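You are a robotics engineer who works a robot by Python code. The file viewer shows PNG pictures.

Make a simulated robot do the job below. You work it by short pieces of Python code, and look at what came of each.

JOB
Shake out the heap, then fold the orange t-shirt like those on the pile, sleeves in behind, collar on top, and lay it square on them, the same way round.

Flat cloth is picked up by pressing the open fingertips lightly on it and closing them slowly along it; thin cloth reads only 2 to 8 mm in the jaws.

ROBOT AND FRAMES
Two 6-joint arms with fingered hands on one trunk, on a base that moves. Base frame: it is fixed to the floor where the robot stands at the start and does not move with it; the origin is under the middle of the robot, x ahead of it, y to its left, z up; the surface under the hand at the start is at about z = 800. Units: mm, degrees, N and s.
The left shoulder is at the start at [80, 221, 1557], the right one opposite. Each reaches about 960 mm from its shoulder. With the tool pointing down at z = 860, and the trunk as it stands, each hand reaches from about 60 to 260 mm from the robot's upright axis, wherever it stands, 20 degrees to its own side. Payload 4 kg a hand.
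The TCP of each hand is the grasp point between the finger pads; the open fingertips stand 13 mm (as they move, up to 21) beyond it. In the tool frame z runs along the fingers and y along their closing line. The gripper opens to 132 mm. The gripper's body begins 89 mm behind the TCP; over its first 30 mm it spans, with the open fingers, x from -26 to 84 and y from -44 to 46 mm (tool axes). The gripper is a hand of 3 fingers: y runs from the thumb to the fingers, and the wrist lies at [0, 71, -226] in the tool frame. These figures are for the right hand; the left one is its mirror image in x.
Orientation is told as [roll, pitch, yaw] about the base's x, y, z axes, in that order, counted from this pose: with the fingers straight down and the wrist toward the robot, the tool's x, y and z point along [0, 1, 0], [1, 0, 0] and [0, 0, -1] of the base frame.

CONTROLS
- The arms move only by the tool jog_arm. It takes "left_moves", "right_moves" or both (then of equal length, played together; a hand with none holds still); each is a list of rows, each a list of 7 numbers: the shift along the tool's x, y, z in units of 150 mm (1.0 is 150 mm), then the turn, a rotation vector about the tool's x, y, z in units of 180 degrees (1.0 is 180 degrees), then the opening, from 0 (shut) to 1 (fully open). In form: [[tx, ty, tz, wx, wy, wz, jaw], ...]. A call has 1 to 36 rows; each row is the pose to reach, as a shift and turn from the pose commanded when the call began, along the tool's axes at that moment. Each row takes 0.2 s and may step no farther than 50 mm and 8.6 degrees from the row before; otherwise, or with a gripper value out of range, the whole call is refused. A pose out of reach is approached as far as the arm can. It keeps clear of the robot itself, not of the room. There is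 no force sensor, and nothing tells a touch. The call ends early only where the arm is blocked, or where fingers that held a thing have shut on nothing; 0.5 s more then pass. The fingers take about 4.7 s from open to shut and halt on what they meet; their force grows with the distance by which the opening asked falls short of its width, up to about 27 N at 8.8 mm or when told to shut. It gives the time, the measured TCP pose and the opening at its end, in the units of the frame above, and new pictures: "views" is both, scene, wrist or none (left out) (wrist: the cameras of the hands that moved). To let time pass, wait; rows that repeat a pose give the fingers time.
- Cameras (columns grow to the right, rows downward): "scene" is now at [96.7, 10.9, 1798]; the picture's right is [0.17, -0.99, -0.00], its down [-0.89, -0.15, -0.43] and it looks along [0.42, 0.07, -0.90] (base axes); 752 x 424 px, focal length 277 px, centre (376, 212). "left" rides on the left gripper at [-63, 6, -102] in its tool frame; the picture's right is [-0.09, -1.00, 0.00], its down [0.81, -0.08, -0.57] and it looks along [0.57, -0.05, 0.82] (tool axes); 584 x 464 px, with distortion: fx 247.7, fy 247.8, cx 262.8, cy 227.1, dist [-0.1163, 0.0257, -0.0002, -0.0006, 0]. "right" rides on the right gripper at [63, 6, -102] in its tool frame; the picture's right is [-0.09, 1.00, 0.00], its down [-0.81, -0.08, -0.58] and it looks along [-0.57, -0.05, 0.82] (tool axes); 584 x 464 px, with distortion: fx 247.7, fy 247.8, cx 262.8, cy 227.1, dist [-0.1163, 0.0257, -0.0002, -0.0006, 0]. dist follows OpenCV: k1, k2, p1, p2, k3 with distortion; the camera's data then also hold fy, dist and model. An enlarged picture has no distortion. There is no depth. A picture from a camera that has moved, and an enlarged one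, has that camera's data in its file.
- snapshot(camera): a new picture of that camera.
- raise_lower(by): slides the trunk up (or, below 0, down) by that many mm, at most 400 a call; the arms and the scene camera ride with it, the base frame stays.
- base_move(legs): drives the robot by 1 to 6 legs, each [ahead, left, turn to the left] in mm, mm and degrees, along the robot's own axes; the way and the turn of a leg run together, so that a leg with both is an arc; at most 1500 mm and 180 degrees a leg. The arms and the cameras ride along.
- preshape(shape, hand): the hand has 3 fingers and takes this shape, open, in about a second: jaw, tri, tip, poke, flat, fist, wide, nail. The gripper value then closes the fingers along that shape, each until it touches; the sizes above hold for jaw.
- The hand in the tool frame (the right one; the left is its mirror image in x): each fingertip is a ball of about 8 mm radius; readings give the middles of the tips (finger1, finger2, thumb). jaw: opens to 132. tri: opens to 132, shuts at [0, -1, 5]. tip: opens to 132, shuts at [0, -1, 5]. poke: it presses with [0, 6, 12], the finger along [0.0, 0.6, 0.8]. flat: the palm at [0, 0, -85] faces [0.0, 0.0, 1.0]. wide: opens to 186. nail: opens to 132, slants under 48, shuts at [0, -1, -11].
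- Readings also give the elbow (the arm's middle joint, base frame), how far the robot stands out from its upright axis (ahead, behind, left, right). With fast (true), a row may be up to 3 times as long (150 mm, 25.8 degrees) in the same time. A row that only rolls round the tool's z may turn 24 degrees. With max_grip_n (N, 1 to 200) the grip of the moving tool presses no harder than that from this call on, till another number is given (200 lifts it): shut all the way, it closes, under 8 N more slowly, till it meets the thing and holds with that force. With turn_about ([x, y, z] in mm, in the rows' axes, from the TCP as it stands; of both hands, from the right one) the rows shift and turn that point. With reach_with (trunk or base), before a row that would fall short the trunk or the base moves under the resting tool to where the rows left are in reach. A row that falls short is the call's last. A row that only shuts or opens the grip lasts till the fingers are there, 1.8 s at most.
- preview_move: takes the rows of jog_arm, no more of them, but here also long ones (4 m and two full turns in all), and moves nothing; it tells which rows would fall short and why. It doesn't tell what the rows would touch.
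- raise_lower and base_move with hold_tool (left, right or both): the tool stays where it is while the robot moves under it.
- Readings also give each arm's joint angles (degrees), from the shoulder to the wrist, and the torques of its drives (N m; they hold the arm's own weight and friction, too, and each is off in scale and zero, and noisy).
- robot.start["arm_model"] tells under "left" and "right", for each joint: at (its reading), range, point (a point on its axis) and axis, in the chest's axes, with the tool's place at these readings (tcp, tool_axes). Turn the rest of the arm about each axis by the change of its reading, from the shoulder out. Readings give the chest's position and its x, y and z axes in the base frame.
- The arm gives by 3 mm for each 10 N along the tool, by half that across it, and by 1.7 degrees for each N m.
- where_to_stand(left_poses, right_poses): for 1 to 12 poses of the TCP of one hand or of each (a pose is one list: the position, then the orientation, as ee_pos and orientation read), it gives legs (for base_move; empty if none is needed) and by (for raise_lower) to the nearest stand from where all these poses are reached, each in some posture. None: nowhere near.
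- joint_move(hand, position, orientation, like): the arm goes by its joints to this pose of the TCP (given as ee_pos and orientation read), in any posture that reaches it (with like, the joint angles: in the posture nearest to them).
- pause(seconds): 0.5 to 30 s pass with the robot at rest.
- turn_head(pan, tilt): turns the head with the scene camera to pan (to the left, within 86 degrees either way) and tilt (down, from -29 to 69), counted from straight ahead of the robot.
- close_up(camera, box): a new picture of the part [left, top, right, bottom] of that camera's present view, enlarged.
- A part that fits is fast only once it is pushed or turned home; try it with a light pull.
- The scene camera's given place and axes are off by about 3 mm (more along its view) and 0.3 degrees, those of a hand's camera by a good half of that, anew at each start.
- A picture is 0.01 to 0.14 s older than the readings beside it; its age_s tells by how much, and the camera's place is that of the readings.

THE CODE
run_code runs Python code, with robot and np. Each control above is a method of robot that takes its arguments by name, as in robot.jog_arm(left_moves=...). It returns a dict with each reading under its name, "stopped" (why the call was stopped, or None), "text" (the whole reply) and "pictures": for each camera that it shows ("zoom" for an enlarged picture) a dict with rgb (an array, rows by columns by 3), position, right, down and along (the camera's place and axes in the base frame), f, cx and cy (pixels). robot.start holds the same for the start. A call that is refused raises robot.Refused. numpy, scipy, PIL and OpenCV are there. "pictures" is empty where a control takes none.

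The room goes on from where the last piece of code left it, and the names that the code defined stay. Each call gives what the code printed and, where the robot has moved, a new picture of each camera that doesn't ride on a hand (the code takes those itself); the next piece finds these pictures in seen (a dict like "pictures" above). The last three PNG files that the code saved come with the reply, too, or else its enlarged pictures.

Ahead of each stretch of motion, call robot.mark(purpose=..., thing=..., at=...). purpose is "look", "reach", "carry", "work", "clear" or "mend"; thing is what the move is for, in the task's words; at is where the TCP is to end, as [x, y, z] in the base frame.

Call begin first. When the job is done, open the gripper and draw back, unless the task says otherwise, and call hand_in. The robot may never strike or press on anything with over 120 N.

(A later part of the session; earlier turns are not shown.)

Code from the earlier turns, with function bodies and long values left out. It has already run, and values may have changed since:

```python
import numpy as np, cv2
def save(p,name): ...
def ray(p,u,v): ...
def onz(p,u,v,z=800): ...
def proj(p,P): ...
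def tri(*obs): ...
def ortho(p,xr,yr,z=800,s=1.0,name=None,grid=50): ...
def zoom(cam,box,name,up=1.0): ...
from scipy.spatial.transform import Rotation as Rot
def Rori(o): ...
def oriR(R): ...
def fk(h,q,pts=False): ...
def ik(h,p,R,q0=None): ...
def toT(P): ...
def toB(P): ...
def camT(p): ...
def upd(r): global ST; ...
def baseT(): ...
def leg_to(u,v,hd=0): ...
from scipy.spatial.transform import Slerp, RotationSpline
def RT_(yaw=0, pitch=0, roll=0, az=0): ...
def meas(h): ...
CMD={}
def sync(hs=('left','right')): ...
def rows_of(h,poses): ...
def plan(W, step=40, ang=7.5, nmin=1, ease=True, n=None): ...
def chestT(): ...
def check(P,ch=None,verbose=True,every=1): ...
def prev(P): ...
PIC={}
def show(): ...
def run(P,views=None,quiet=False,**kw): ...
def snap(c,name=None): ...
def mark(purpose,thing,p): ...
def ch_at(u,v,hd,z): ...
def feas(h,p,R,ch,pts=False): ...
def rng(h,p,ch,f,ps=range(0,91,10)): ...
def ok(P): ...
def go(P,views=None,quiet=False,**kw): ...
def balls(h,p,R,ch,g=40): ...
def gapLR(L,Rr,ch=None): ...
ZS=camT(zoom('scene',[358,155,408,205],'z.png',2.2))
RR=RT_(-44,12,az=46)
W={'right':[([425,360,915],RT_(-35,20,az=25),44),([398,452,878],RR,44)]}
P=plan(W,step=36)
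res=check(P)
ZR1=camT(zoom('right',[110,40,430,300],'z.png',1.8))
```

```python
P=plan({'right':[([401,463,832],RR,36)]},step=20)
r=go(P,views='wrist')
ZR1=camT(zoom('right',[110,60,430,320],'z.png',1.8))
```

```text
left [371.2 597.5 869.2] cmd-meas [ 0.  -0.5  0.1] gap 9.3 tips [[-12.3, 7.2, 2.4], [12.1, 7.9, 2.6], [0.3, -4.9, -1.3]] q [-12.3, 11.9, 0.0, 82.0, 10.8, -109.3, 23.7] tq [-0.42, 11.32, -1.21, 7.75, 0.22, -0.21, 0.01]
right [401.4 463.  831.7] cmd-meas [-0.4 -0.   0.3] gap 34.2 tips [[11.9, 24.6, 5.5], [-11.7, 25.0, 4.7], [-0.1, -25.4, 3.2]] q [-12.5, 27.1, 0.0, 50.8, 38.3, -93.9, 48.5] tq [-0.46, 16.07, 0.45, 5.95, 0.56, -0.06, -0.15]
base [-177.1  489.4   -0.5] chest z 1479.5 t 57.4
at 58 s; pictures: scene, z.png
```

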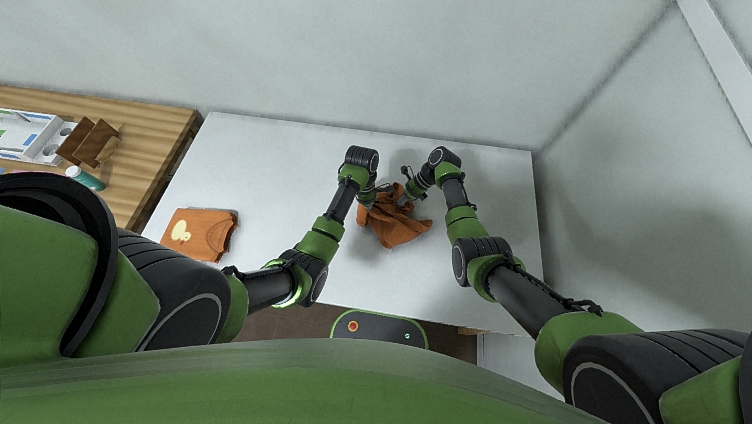

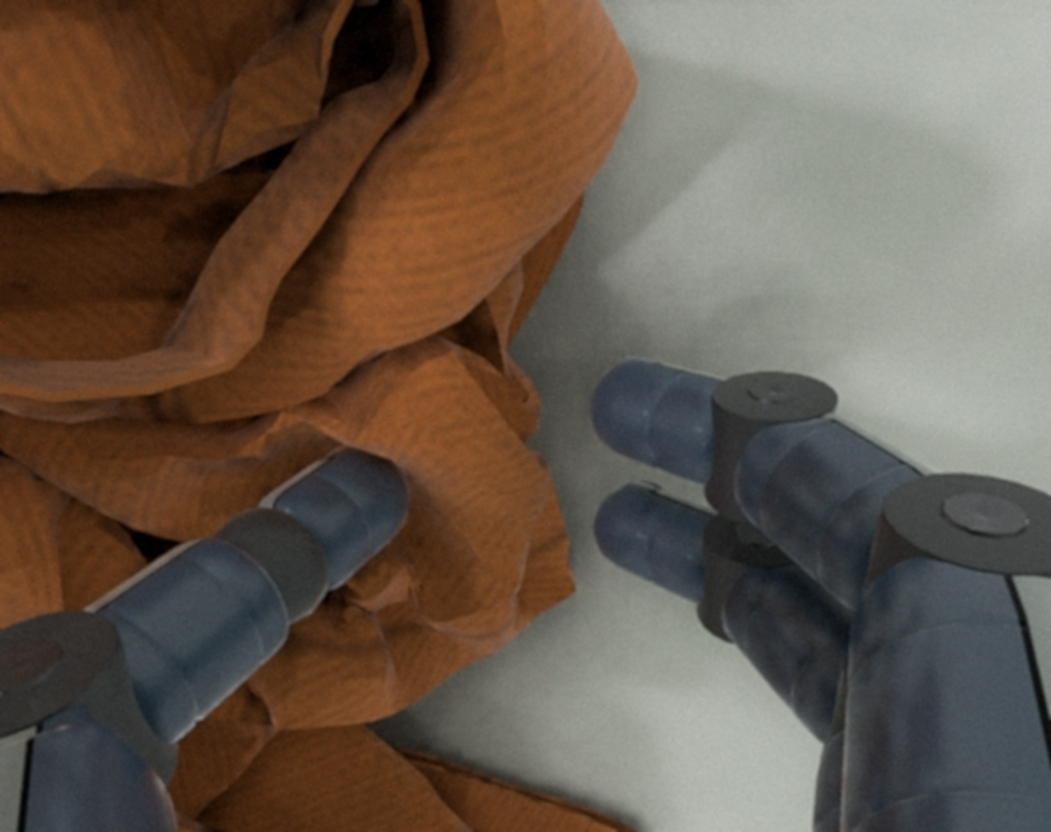

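```python
def chain(*parts):
    # parts: callables or ready paths, each starting where the one before ends
    sv=dict(CMD);out={}
    for f in parts:
        Q=f() if callable(f) else f
        for h in Q: out.setdefault(h,[]).extend(Q[h]);CMD[h]=Q[h][-1]
    CMD.update(sv);return out
P=chain({'right':[(np.array([401,463,830.]),RR,g) for g in (30,24,18,12,6,0,0)]},
        lambda:plan({'right':[([392,440,865],RT_(-30,16,az=25),0),([372,395,875],RT_(-8,25),0)]},step=24))
print(check(P)['right'][-1])
mark('work','orange t-shirt (spread by both sleeves)',[372,395,875])
r=go(P,views='both');save(PIC['right'],'r.png');snap('left','l.png')
ZS=camT(zoom('scene',[345,170,455,255],'z.png',2.0))
```

```text
right 14 errs [0, 0, 0, 0, 0, 0, 0, 0, 0, 0, 0, 0, 0, 0] q_end [-15, 12, 0, 83, 9, -107, 23]
(0, [-15, 12, 0, 83, 9, -107, 23])
left [371.4 597.5 869.2] cmd-meas [-0.2 -0.5  0.1] gap 9.3 tips [[-12.3, 7.2, 2.4], [12.1, 7.9, 2.6], [0.3, -4.9, -1.3]] q [-12.3, 12.0, 0.0, 81.8, 10.8, -109.3, 23.7] tq [-0.21, 11.88, -0.45, 7.84, 0.2, -0.29, 0.05]
right [372.9 395.2 875. ] cmd-meas [-0.9 -0.2  0. ] gap 8.7 tips [[12.0, 7.1, 3.5], [-11.5, 6.1, 3.0], [0.4, -5.3, 0.5]] q [-15.2, 11.3, 0.0, 83.5, 9.0, -107.5, 23.3] tq [-0.64, 11.62, 0.53, 6.65, -0.02, -0.02, -0.11]
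base [-177.1  489.4   -0.5] chest z 1479.5 t 61.7
at 62 s; pictures: scene, r.png, l.png, z.png
```

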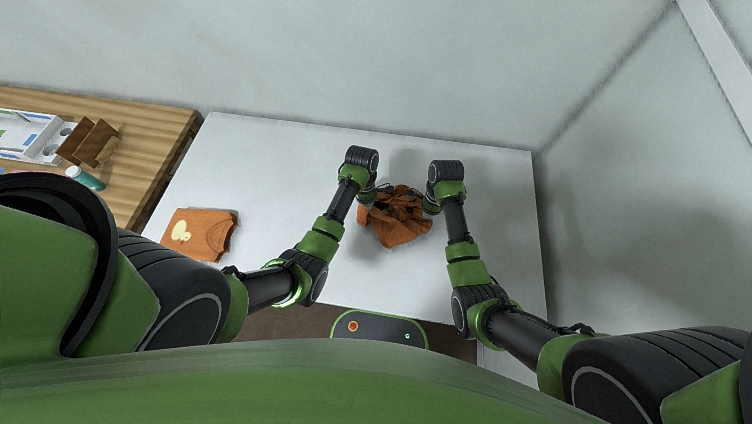

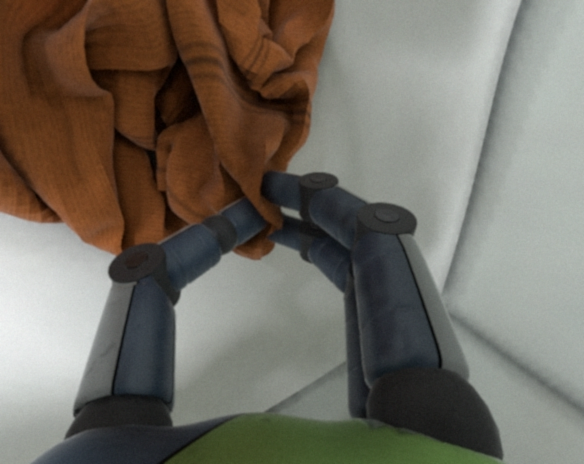

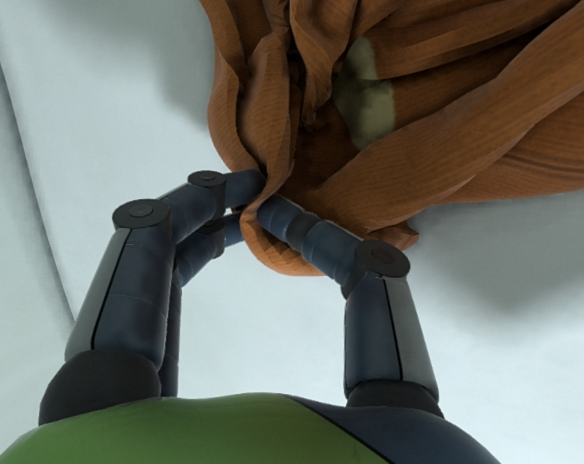

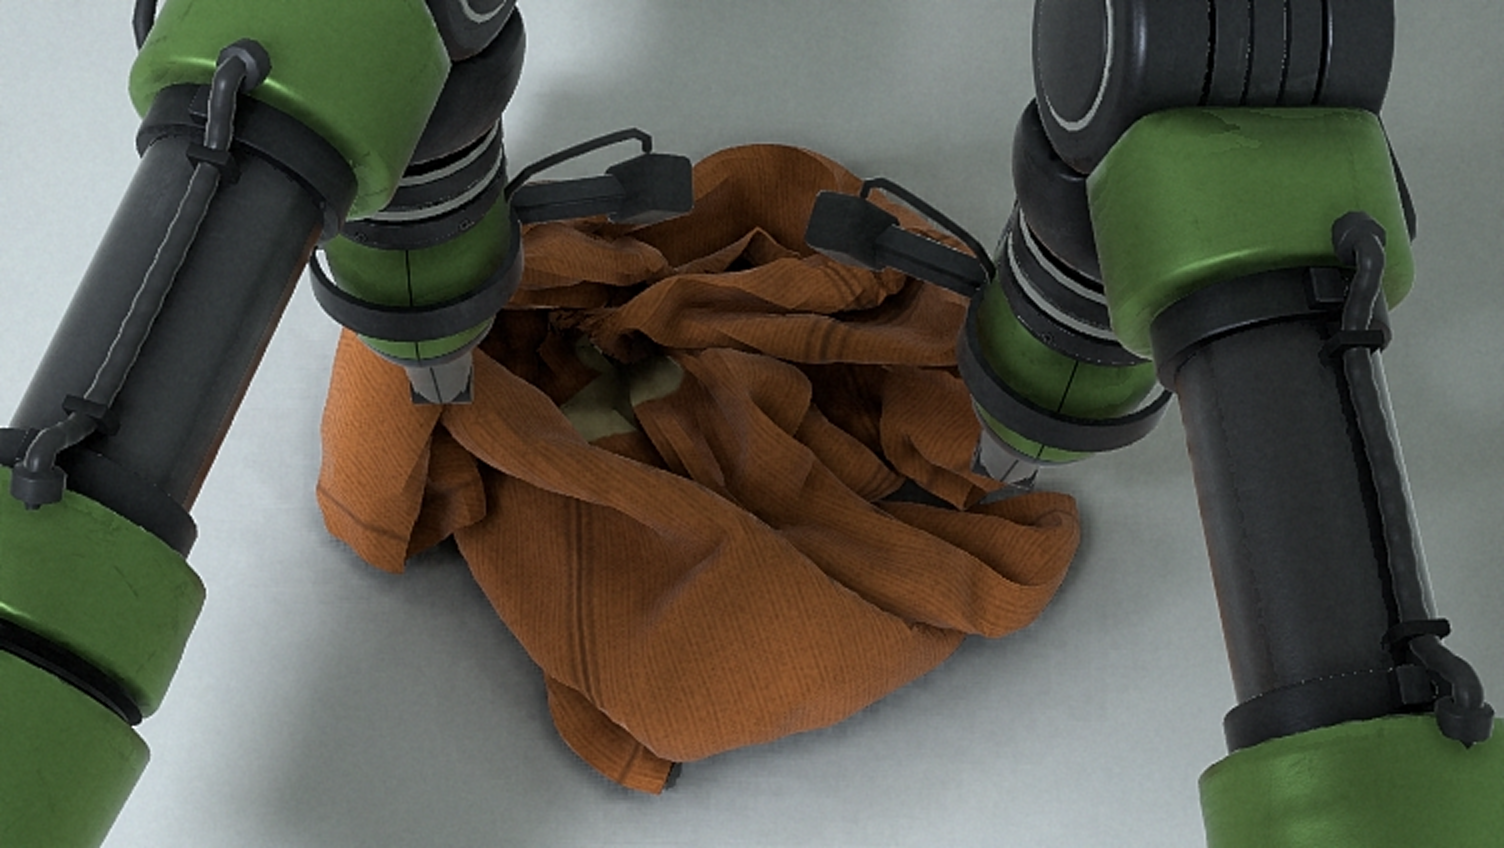

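```python
ZL2=camT(zoom('left',[210,0,420,170],'zl.png',2.0))
ZR2=camT(zoom('right',[110,0,370,270],'zr.png',2.0))
ZS=camT(zoom('scene',[370,180,420,225],'z.png',2.0))
```

```text
at 62 s; pictures: zl.png, zr.png, z.png
```

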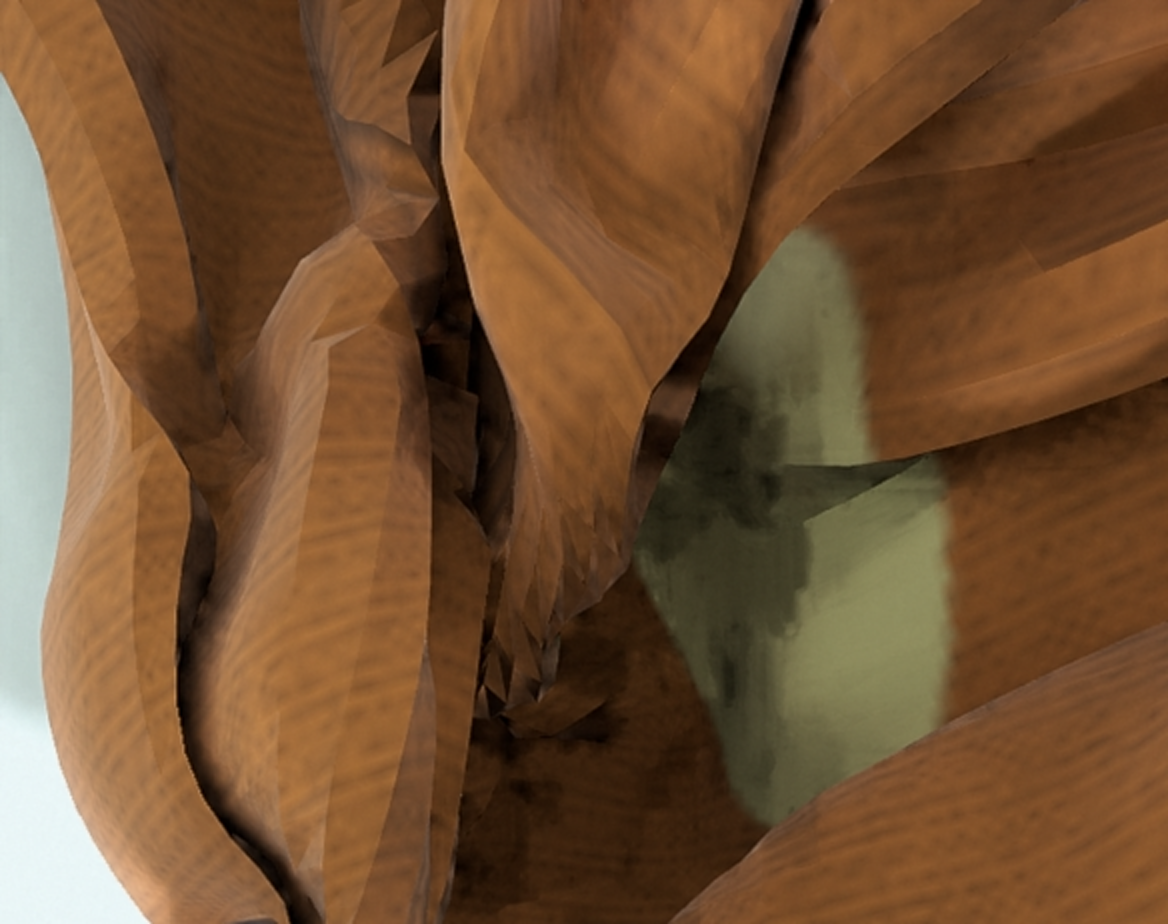

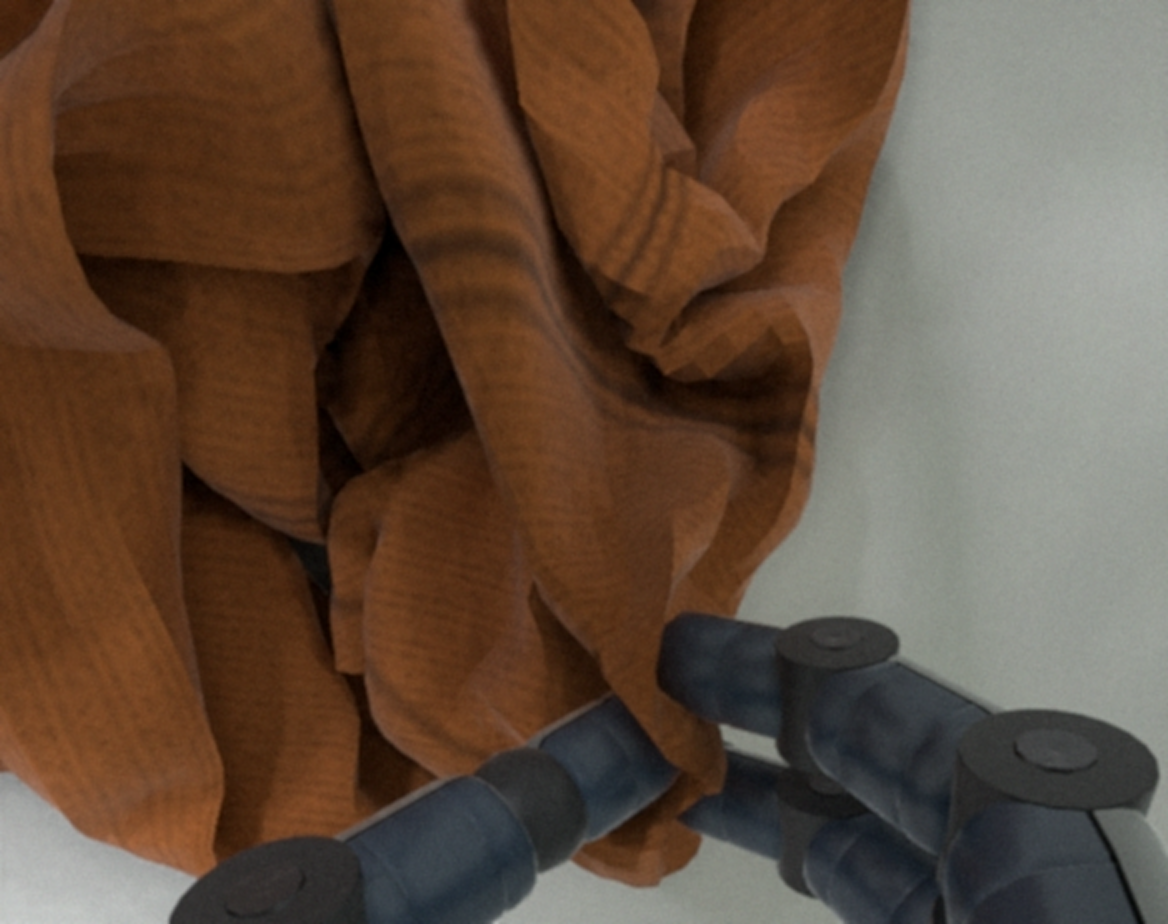

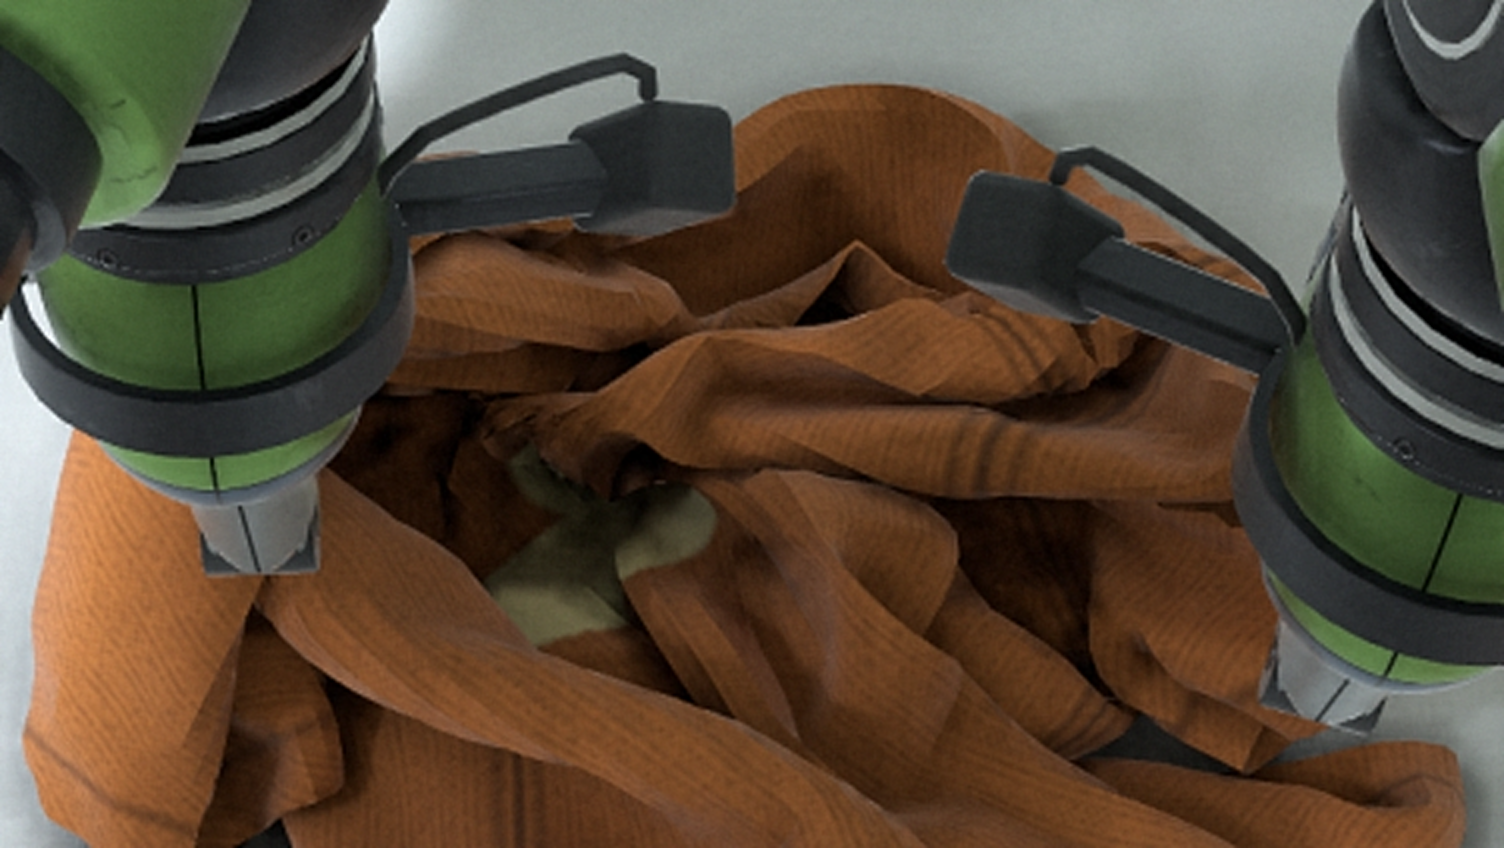

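```python
W={'left':[([385,610,1020],RT_(4,48),0),([430,622,1275],RT_(0,80),0)],
   'right':[([385,375,1015],RT_(-4,48),0),([430,358,1260],RT_(0,80),0)]}
P=plan(W,step=40);res=check(P);print([l[1][5] for l in res['left']],[l[1][5] for l in res['right']])
mark('work','orange t-shirt (lift to shake out)',[430,490,1270])
r=go(P,views='both');save(PIC['right'],'r.png');save(PIC['left'],'l.png')
ZS=camT(zoom('scene',[290,50,510,240],'z.png',2.0))
```

```text
left 11 errs [0, 0, 0, 0, 0, 0, 0, 0, 0, 0, 0] q_end [-15, 11, 0, 135, -10, -107, 9]
right 11 errs [0, 0, 0, 0, 0, 0, 0, 0, 0, 0, 0] q_end [-16, 10, 0, 134, -10, -104, 9]
[-110, -110, -109, -108, -108, -108, -109, -108, -108, -108, -107] [-108, -108, -108, -107, -107, -107, -107, -106, -106, -105, -104]
left [ 429.9  622.7 1275.4] cmd-meas [ 0.1 -0.7 -0.4] gap 9.0 tips [[-12.3, 7.2, 2.4], [12.1, 7.9, 2.6], [0.3, -4.9, -1.3]] q [-15.3, 10.9, 0.0, 135.9, -10.8, -107.1, 8.8] tq [-1.08, 10.08, -0.59, 6.14, -0.05, 0.92, 0.1]
right [ 430.8  357.7 1260.2] cmd-meas [-0.8  0.3 -0.2] gap 8.7 tips [[12.0, 7.1, 3.5], [-11.5, 6.1, 3.0], [0.4, -5.3, 0.5]] q [-15.8, 9.6, 0.0, 134.4, -10.2, -104.8, 9.4] tq [-0.44, 10.11, 0.28, 5.15, -0.2, 0.9, -0.03]
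base [-177.2  489.3   -0.5] chest z 1479.5 t 64.7
at 65 s; pictures: scene, r.png, l.png, z.png
```

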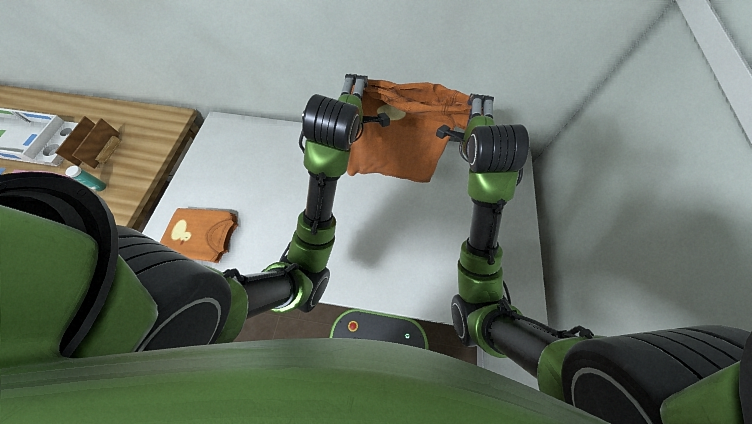

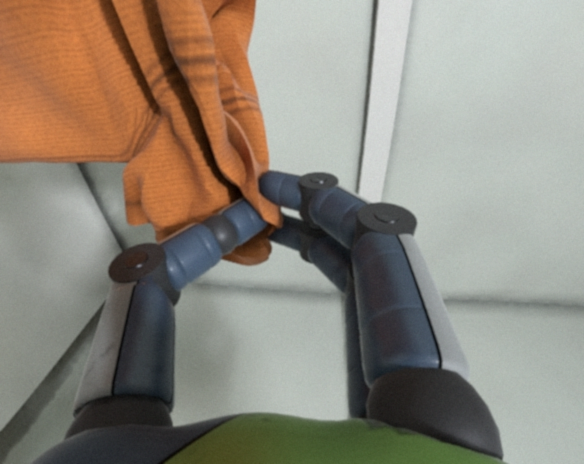

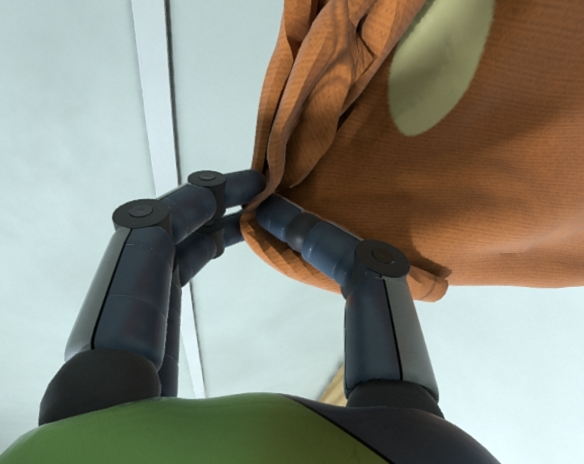

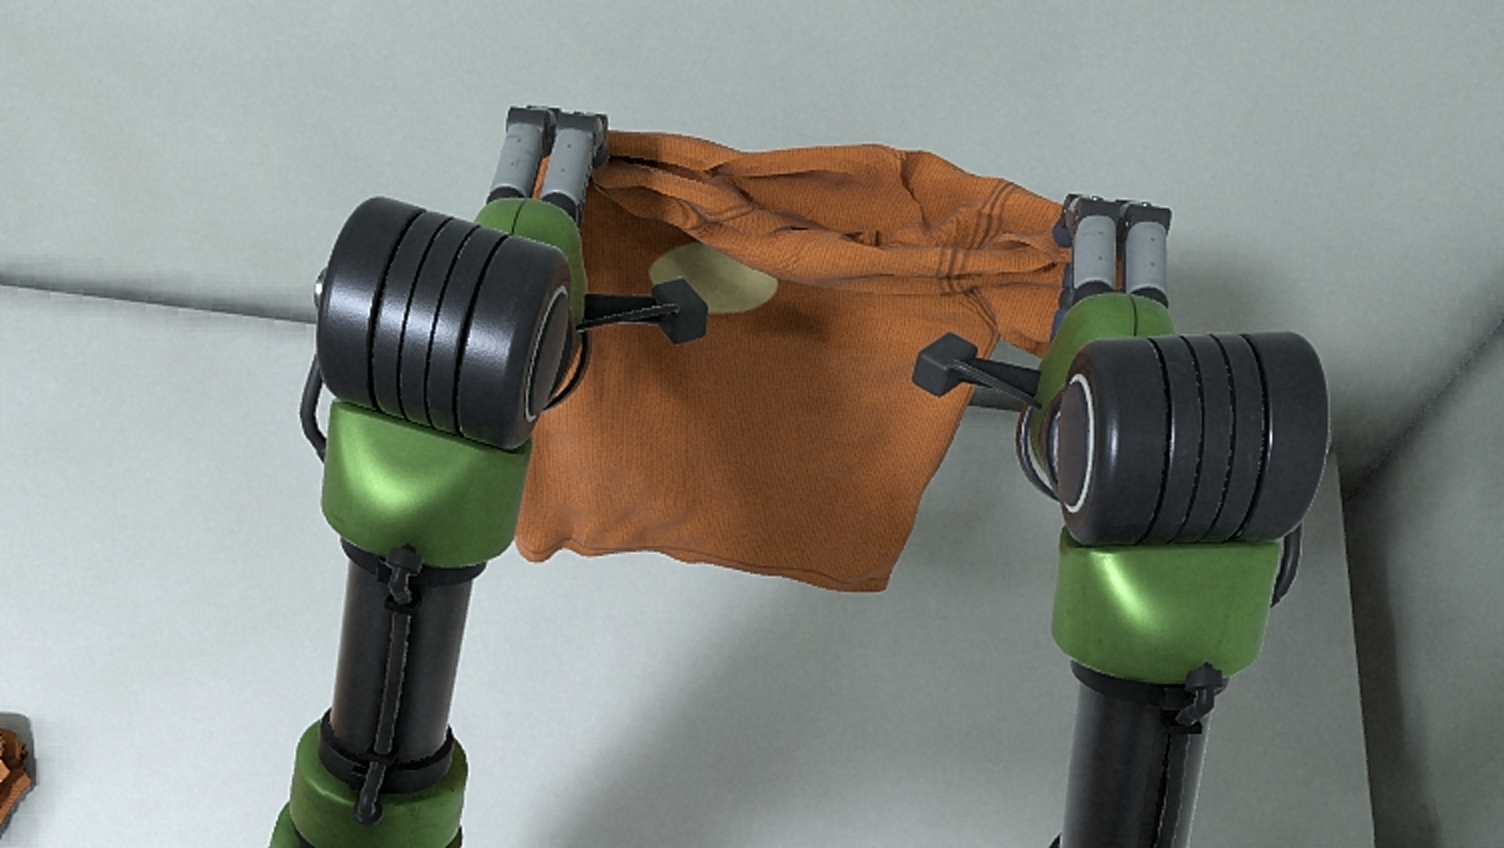

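```python
ZS=camT(zoom('scene',[355,65,480,135],'z.png',2.2))
ZL2=camT(zoom('left',[210,0,520,290],'zl.png',1.8))
ZR2=camT(zoom('right',[60,0,340,280],'zr.png',1.8))
S=PIC['scene']
def onu(p,a,b,u):
    o,d=ray(p,a,b);return (o+d*(u-o[0])/d[0]).round()
for uv in ((349,173),(430,182),(446,143),(391,112)): print(onu(S,*uv,430))
```

```text
[430. 680. 904.]
[430. 399. 916.]
[ 430.  391. 1120.]
[ 430.  546. 1208.]
at 66 s; pictures: z.png, zl.png, zr.png
```

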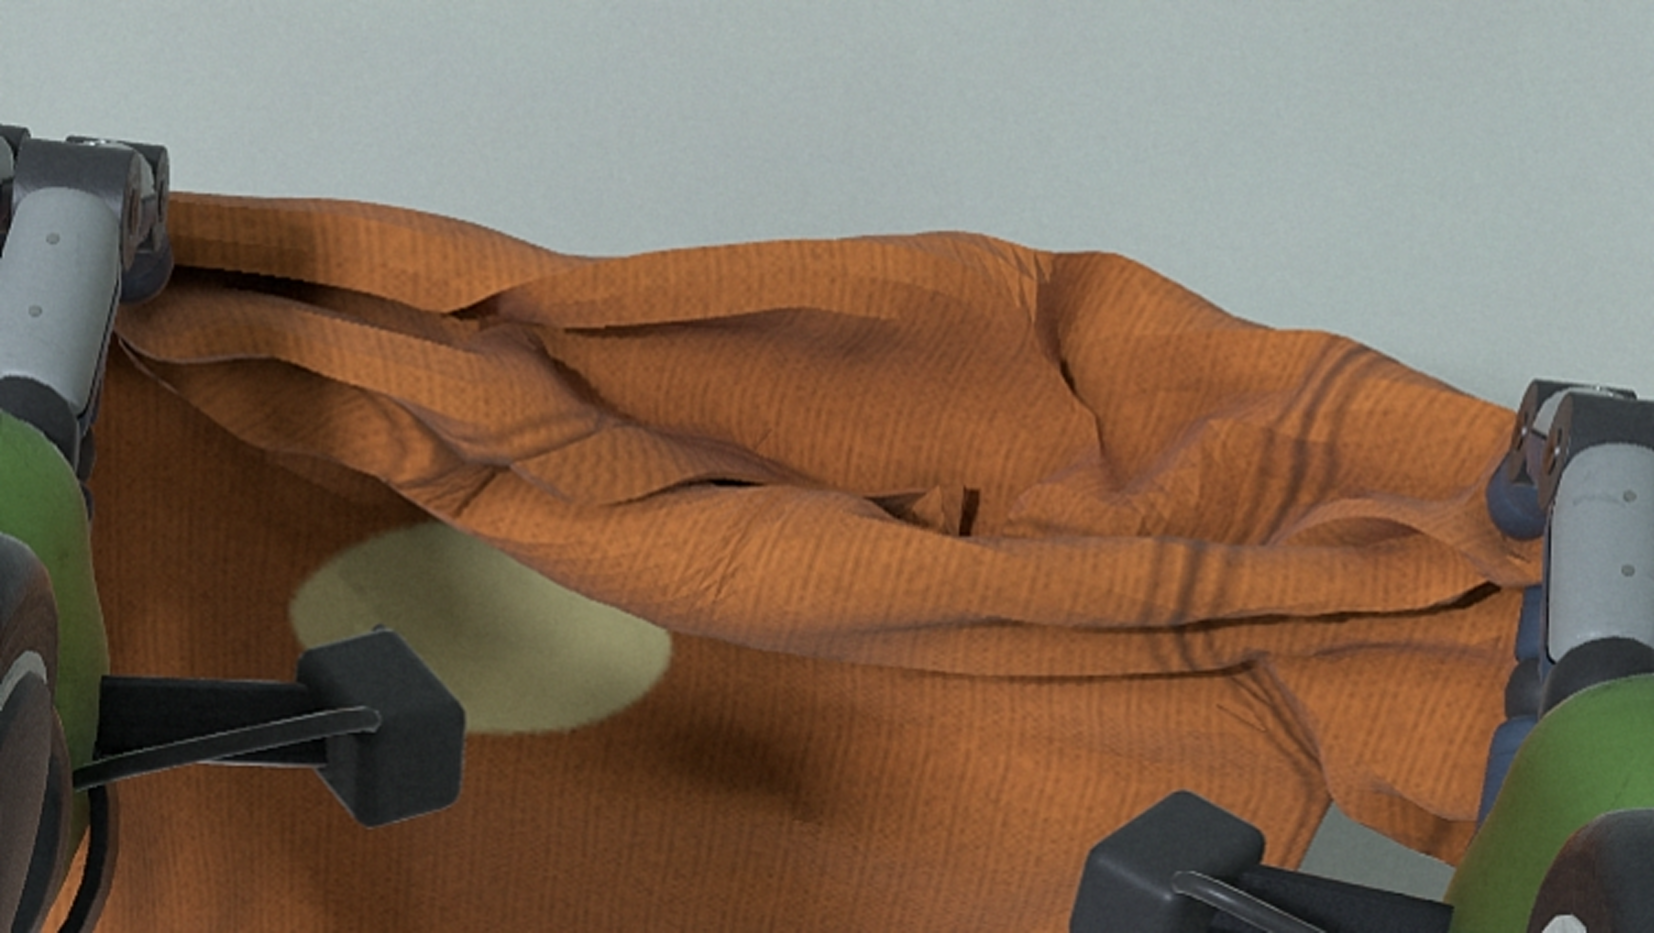

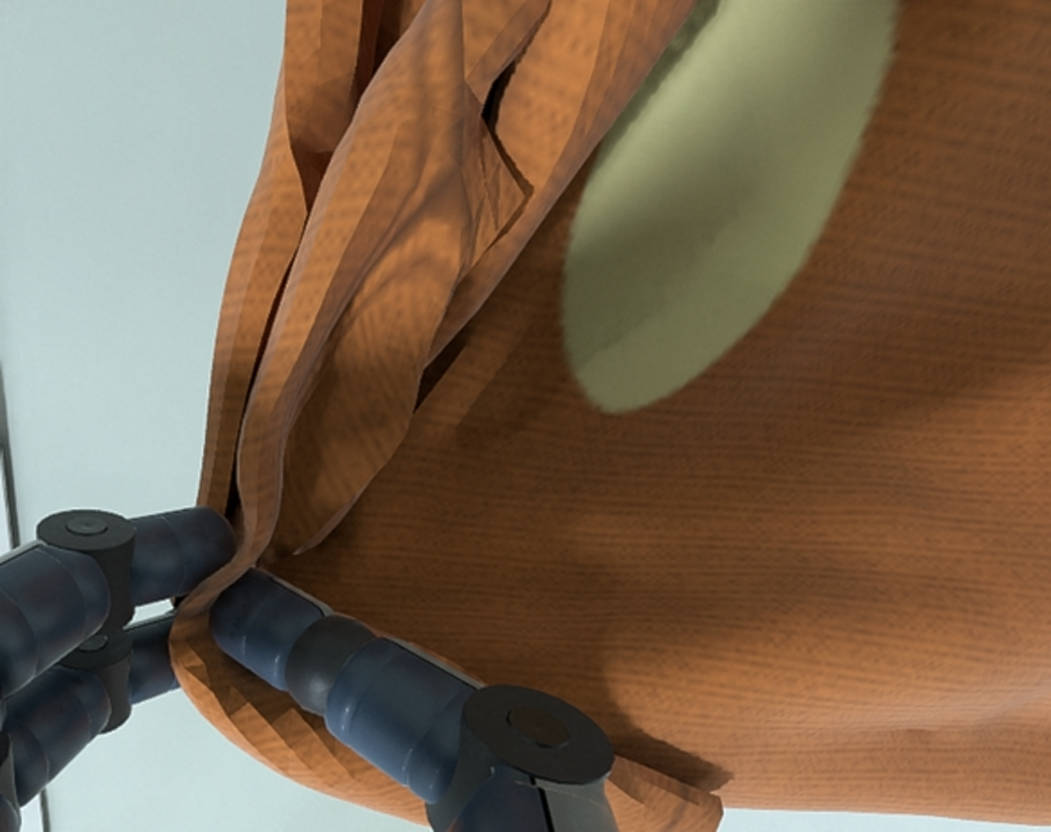

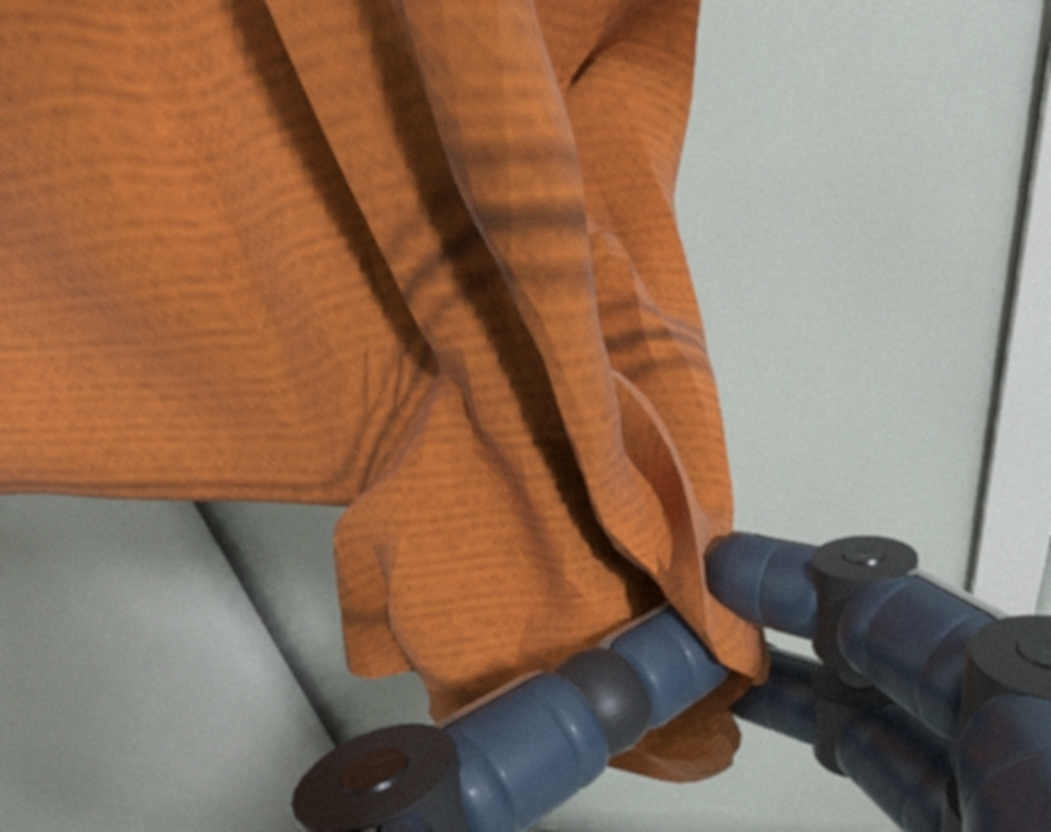

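```python
def both(u,z,sep,pt,vc=490,dz=18):
    return (np.array([u,vc+sep/2,z+dz/2]),RT_(0,pt),0),(np.array([u,vc-sep/2,z-dz/2]),RT_(0,pt),0)
seq=[(432,1268,280,80),(440,1270,298,81),(500,1330,298,90),(500,1330,298,90),(430,1225,298,74),(430,1225,298,74),(500,1330,298,90),(500,1330,298,90),(430,1225,298,74),(430,1225,298,74),(500,1330,298,90),(500,1330,298,90),(440,1235,300,76),(440,1235,300,76)]
P={'left':[both(*s)[0] for s in seq],'right':[both(*s)[1] for s in seq]}
res=check(P);print([l[1][5] for l in res['left']])
mark('work','orange t-shirt (shake out)',[440,490,1235])
r=go(P,views='both',fast=True);save(PIC['right'],'r.png');save(PIC['left'],'l.png')
ZS=camT(zoom('scene',[335,65,495,195],'z.png',2.2))
```

```text
left 14 errs [0, 0, 0, 0, 0, 0, 0, 0, 0, 0, 0, 0, 0, 0] q_end [-11, 11, 0, 132, -7, -107, 7]
right 14 errs [0, 0, 0, 0, 0, 0, 0, 0, 0, 0, 0, 0, 0, 0] q_end [-12, 9, 0, 130, -7, -104, 8]
[-107, -106, -98, -98, -109, -109, -98, -98, -109, -109, -98, -98, -107, -107]
left [ 441.   641.1 1243.4] cmd-meas [-1.  -1.1  0.6] gap 9.0 tips [[-12.3, 7.2, 2.4], [12.1, 7.9, 2.6], [0.3, -4.9, -1.3]] q [-11.3, 10.3, 0.0, 132.7, -7.1, -107.2, 7.4] tq [0.55, 9.99, -0.73, 6.09, -0.17, 0.59, 0.13]
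right [ 441.4  340.5 1225.5] cmd-meas [-1.4 -0.5  0.5] gap 8.7 tips [[12.0, 7.1, 3.5], [-11.5, 6.1, 3.0], [0.4, -5.3, 0.5]] q [-12.2, 8.6, 0.0, 130.9, -7.0, -103.8, 7.8] tq [-0.39, 9.6, 0.25, 6.1, -0.42, 0.64, 0.06]
base [-177.2  489.3   -0.5] chest z 1479.5 t 70.1
at 71 s; pictures: scene, r.png, l.png, z.png
```

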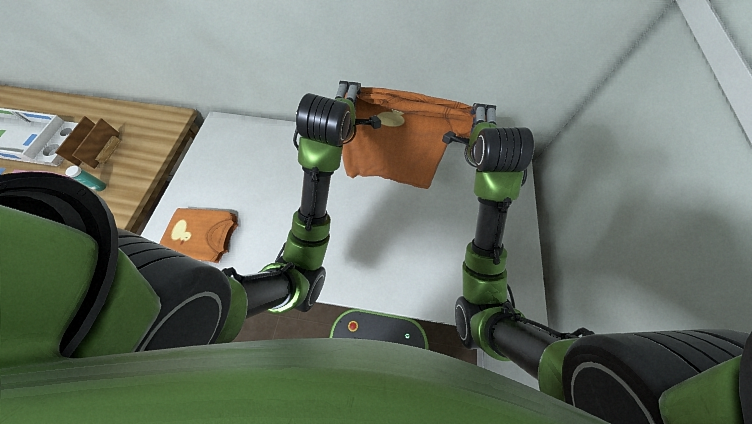

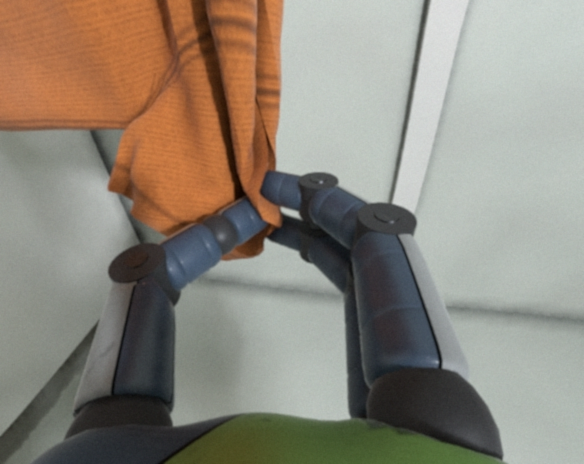

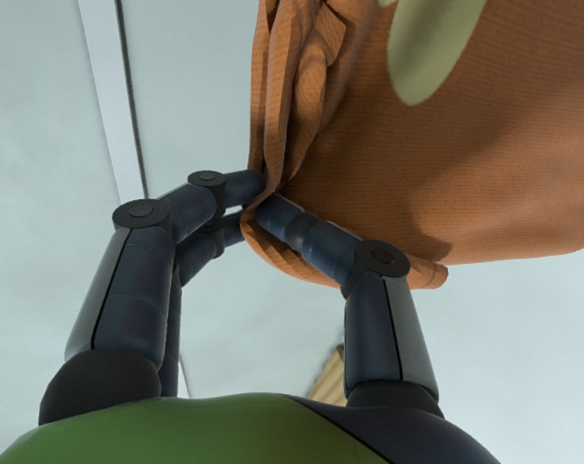

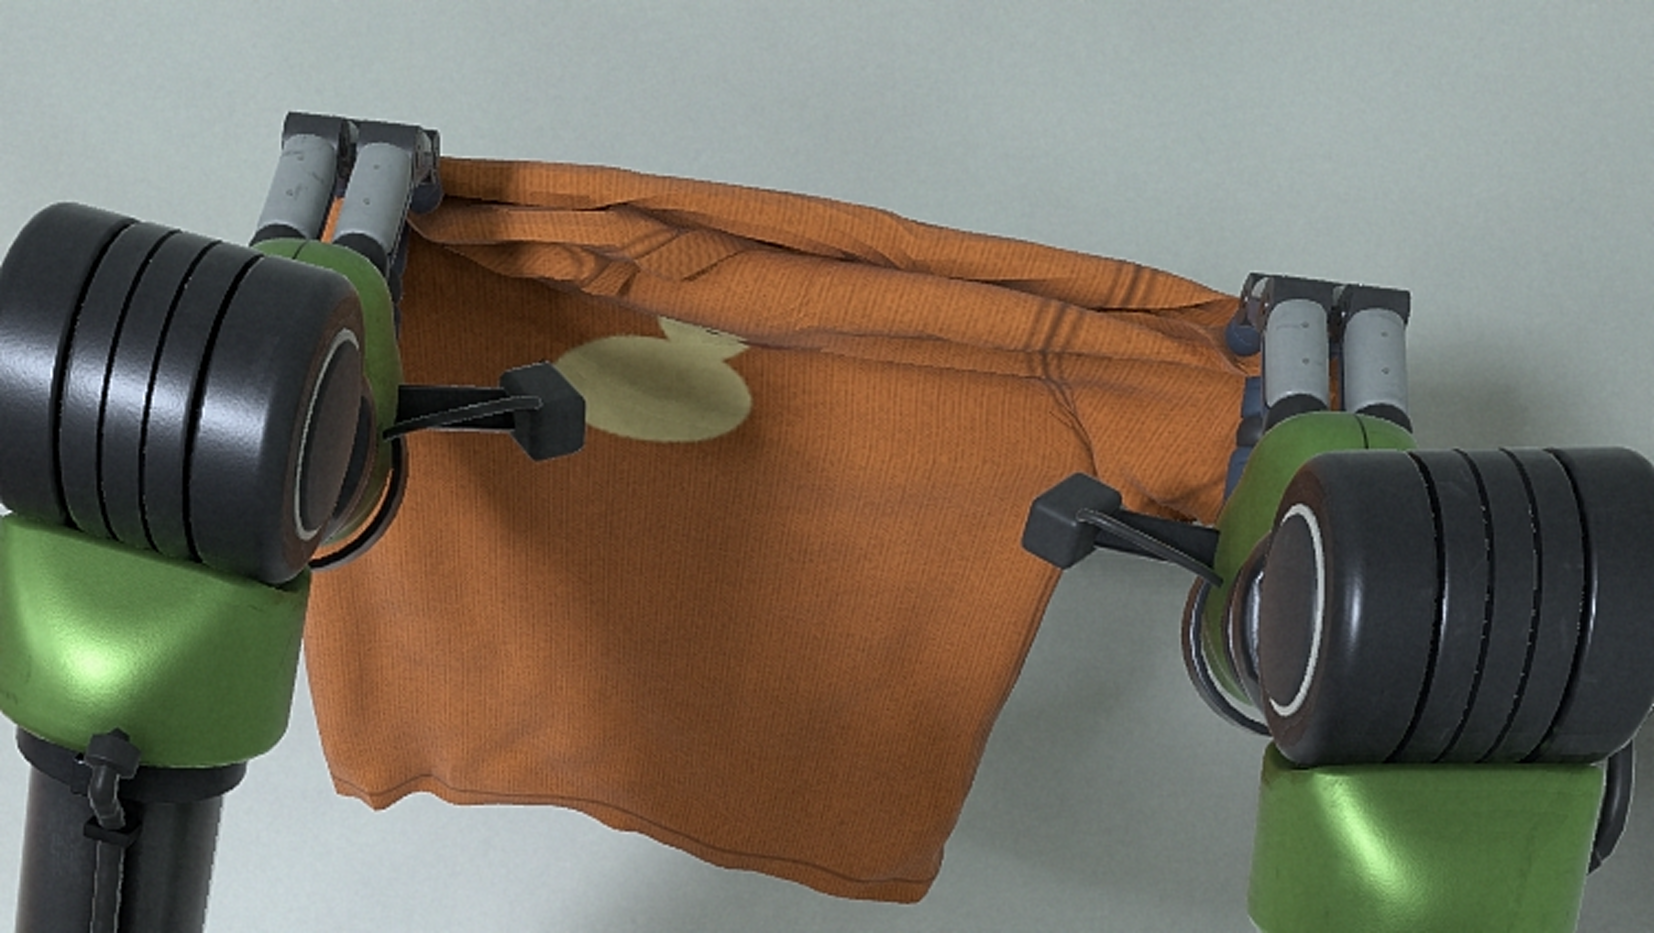

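```python
S=PIC['scene']
for uv in ((335,790),(380,810),(920,903),(665,385)): print(onu(ZS,uv[0]/2.2,uv[1]/2.2,441))
for bu,bv,hd in ((-190,870,-45),(-210,850,-40),(-230,850,-45)):
    ch=ch_at(bu,bv,hd,1480);print(bu,bv,hd)
    for az in (-65,-80):
        print('  ',az,[[rng(h,[u,v,z],ch,lambda a:RT_(az,a,az=az)) for v,z in ((320,1190),(470,1020),(620,860),(600,830))] for h,u in (('left',372),('right',72))])
        print('     ',[gapLR(([372,v,z],RT_(az,pt,az=az),0),([72,v,z],RT_(az,pt,az=az),0),ch) for v,z,pt in ((320,1190,80),(470,1020,60),(620,860,30))])
```

```text
[441. 694. 870.]
[441. 672. 857.]
[441. 393. 839.]
[ 441.  542. 1175.]
-190 870 -45
   -65 [[(50, 90), (0, 90), (10, 90), (0, 90)], [(70, 90), (50, 90), (10, 90), (0, 90)]]
      [(134, 'wrist', 'cam', 0, 0), (128, 'fore', 'wrist', 0, 0), (94, 'fore', 'wrist', 0, 0)]
   -80 [[(40, 90), (40, 90), (0, 90), (0, 90)], [(70, 90), (50, 90), (0, 90), (0, 90)]]
      [(125, 'cam', 'cam', 0, 0), (112, 'fore', 'wrist', 0, 0), (89, 'fore', 'wrist', 0, 0)]
-210 850 -40
   -65 [[(30, 90), (40, 90), (0, 90), (10, 90)], [(70, 90), (50, 90), (0, 90), (0, 90)]]
      [(134, 'wrist', 'cam', 0, 0), (118, 'fore', 'wrist', 0, 0), (85, 'fore', 'wrist', 0, 0)]
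   -80 [[(30, 90), (30, 90), (0, 90), (10, 90)], [(80, 90), (50, 90), (0, 90), (0, 90)]]
      [(125, 'cam', 'cam', 0, 0), (102, 'fore', 'wrist', 0, 0), (79, 'fore', 'wrist', 0, 0)]
-230 850 -45
   -65 [[(50, 90), (40, 90), (0, 90), (10, 90)], [(70, 90), (50, 90), (0, 90), (0, 90)]]
      [(134, 'wrist', 'cam', 0, 0), (110, 'fore', 'wrist', 0, 0), (74, 'elbow', 'wrist', 0, 0)]
   -80 [[(40, 90), (0, 90), (0, 90), (0, 90)], [(70, 90), (50, 90), (0, 90), (0, 90)]]
      [(125, 'cam', 'cam', 0, 0), (93, 'fore', 'wrist', 0, 0), (67, 'elbow', 'wrist', 0, 0)]
at 71 s; pictures: none, as the robot has not moved
```

```python
mark('carry','orange t-shirt (spread face down on the table)',[213,650,885])
r=upd(robot.base_move(legs=[leg_to(-195,865,-45)]));sync();show();PIC['scene']=camT(r['pictures']['scene'])
def pair(v,z,pt,az=-78,uc=265,sep=300): return ([uc+98,v,z],RT_(az,pt,az=az),0),([uc+98-sep,v,z],RT_(az,pt,az=az),0)
K=[(282,1200,80),(335,1150,72),(490,1020,55),(650,885,30)]
W={'left':[pair(*k)[0] for k in K],'right':[pair(*k)[1] for k in K]}
# first swing the pair about its middle, keeping the spread
def swing(n=3):
    a=CMD['left'][0];b=CMD['right'][0];A=np.array(W['left'][0][0],float);B=np.array(W['right'][0][0],float)
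    t0=np.arctan2(*(a-b)[1::-1]);t1=np.arctan2(*(A-B)[1::-1]);o={'left':[],'right':[]}
    for s in np.arange(1,n)/n:
        m=(a+b)/2*(1-s)+(A+B)/2*s;t=t0+(t1-t0)*s;d=np.array([np.cos(t),np.sin(t),0])*150;d[2]=(a-b)[2]/2*(1-s)
        for h,sg in(('left',1),('right',-1)):
            o[h].append((m+sg*d,Slerp([0,1],Rot.from_matrix([CMD[h][1],W[h][0][1]]))(s).as_matrix(),0))
    return o
sw=swing(4);W1={h:sw[h]+W[h][:1] for h in W}
P1=plan(W1,step=32);check(P1);print([round(np.linalg.norm(a[0]-b[0])) for a,b in zip(P1['left'],P1['right'])],ok(P1))
```

```text
left [ 344.6  540.9 1243.9] cmd-meas [0. 0. 0.] gap 9.0 tips [[-12.3, 7.2, 2.4], [12.1, 7.9, 2.6], [0.3, -4.9, -1.3]] q [-11.3, 10.3, 0.0, 132.7, -7.1, -107.2, 7.5] tq [-0.41, 9.82, -0.88, 6.31, -0.11, 0.71, 0.1]
right [ 135.   325.  1225.9] cmd-meas [0. 0. 0.] gap 9.0 tips [[12.0, 7.1, 3.5], [-11.5, 6.1, 3.0], [-0.4, -4.7, -1.0]] q [-12.2, 8.5, 0.0, 131.0, -7.0, -103.8, 7.8] tq [-0.15, 9.48, 0.35, 6.19, -0.3, 0.63, 0.0]
base [-203.1  862.3  -44.6] chest z 1479.5 t 74.2
left 9 errs [0, 0, 0, 0, 0, 0, 0, 0, 0] q_end [-12, 35, 0, 80, 14, -78, -19]
right 9 errs [0, 0, 0, 0, 0, 0, 0, 0, 0] q_end [-18, 7, 0, 125, -31, -102, 37]
[301, 301, 300, 300, 300, 300, 300, 300, 300] True
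at 75 s; pictures: scene
```

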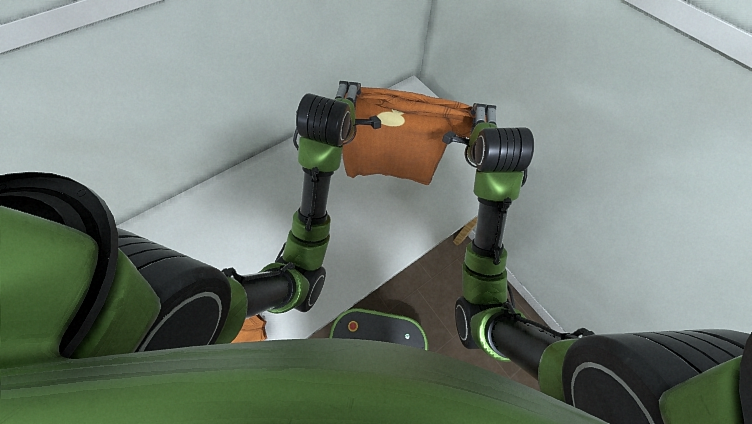

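```python
go(P1,quiet=True)
P=plan({h:W[h][1:] for h in W},step=34);check(P)
r=go(P,views='both');save(PIC['right'],'r.png');save(PIC['left'],'l.png')
ZS=camT(zoom('scene',[290,130,500,300],'z.png',2.0))
```

```text
left 15 errs [0, 0, 0, 0, 0, 0, 0, 0, 0, 0, 0, 0, 0, 0, 0] q_end [7, 8, 0, 88, -7, -104, -42]
right 15 errs [0, 0, 0, 0, 0, 0, 0, 0, 0, 0, 0, 0, 0, 0, 0] q_end [-52, -3, 0, 102, 10, -99, 87]
left [362.5 649.8 884.7] cmd-meas [0.5 0.2 0.3] gap 8.1 tips [[-12.3, 7.2, 2.4], [12.0, 7.8, 4.4], [-0.2, -4.8, -0.5]] q [6.8, 8.0, 0.0, 88.9, -6.7, -104.4, -41.7] tq [-0.64, 10.83, -0.7, 7.93, 0.09, 0.06, 0.11]
right [ 63.2 649.3 884.7] cmd-meas [-0.2  0.7  0.3] gap 8.7 tips [[12.0, 7.1, 3.5], [-11.5, 6.1, 3.0], [-0.2, -3.5, -1.5]] q [-52.5, -3.8, 0.0, 102.3, 9.9, -99.0, 87.5] tq [0.14, 6.28, 0.55, 6.84, 0.07, -0.07, -0.06]
base [-203.1  862.2  -44.6] chest z 1479.5 t 84.7
at 85 s; pictures: scene, r.png, l.png, z.png
```

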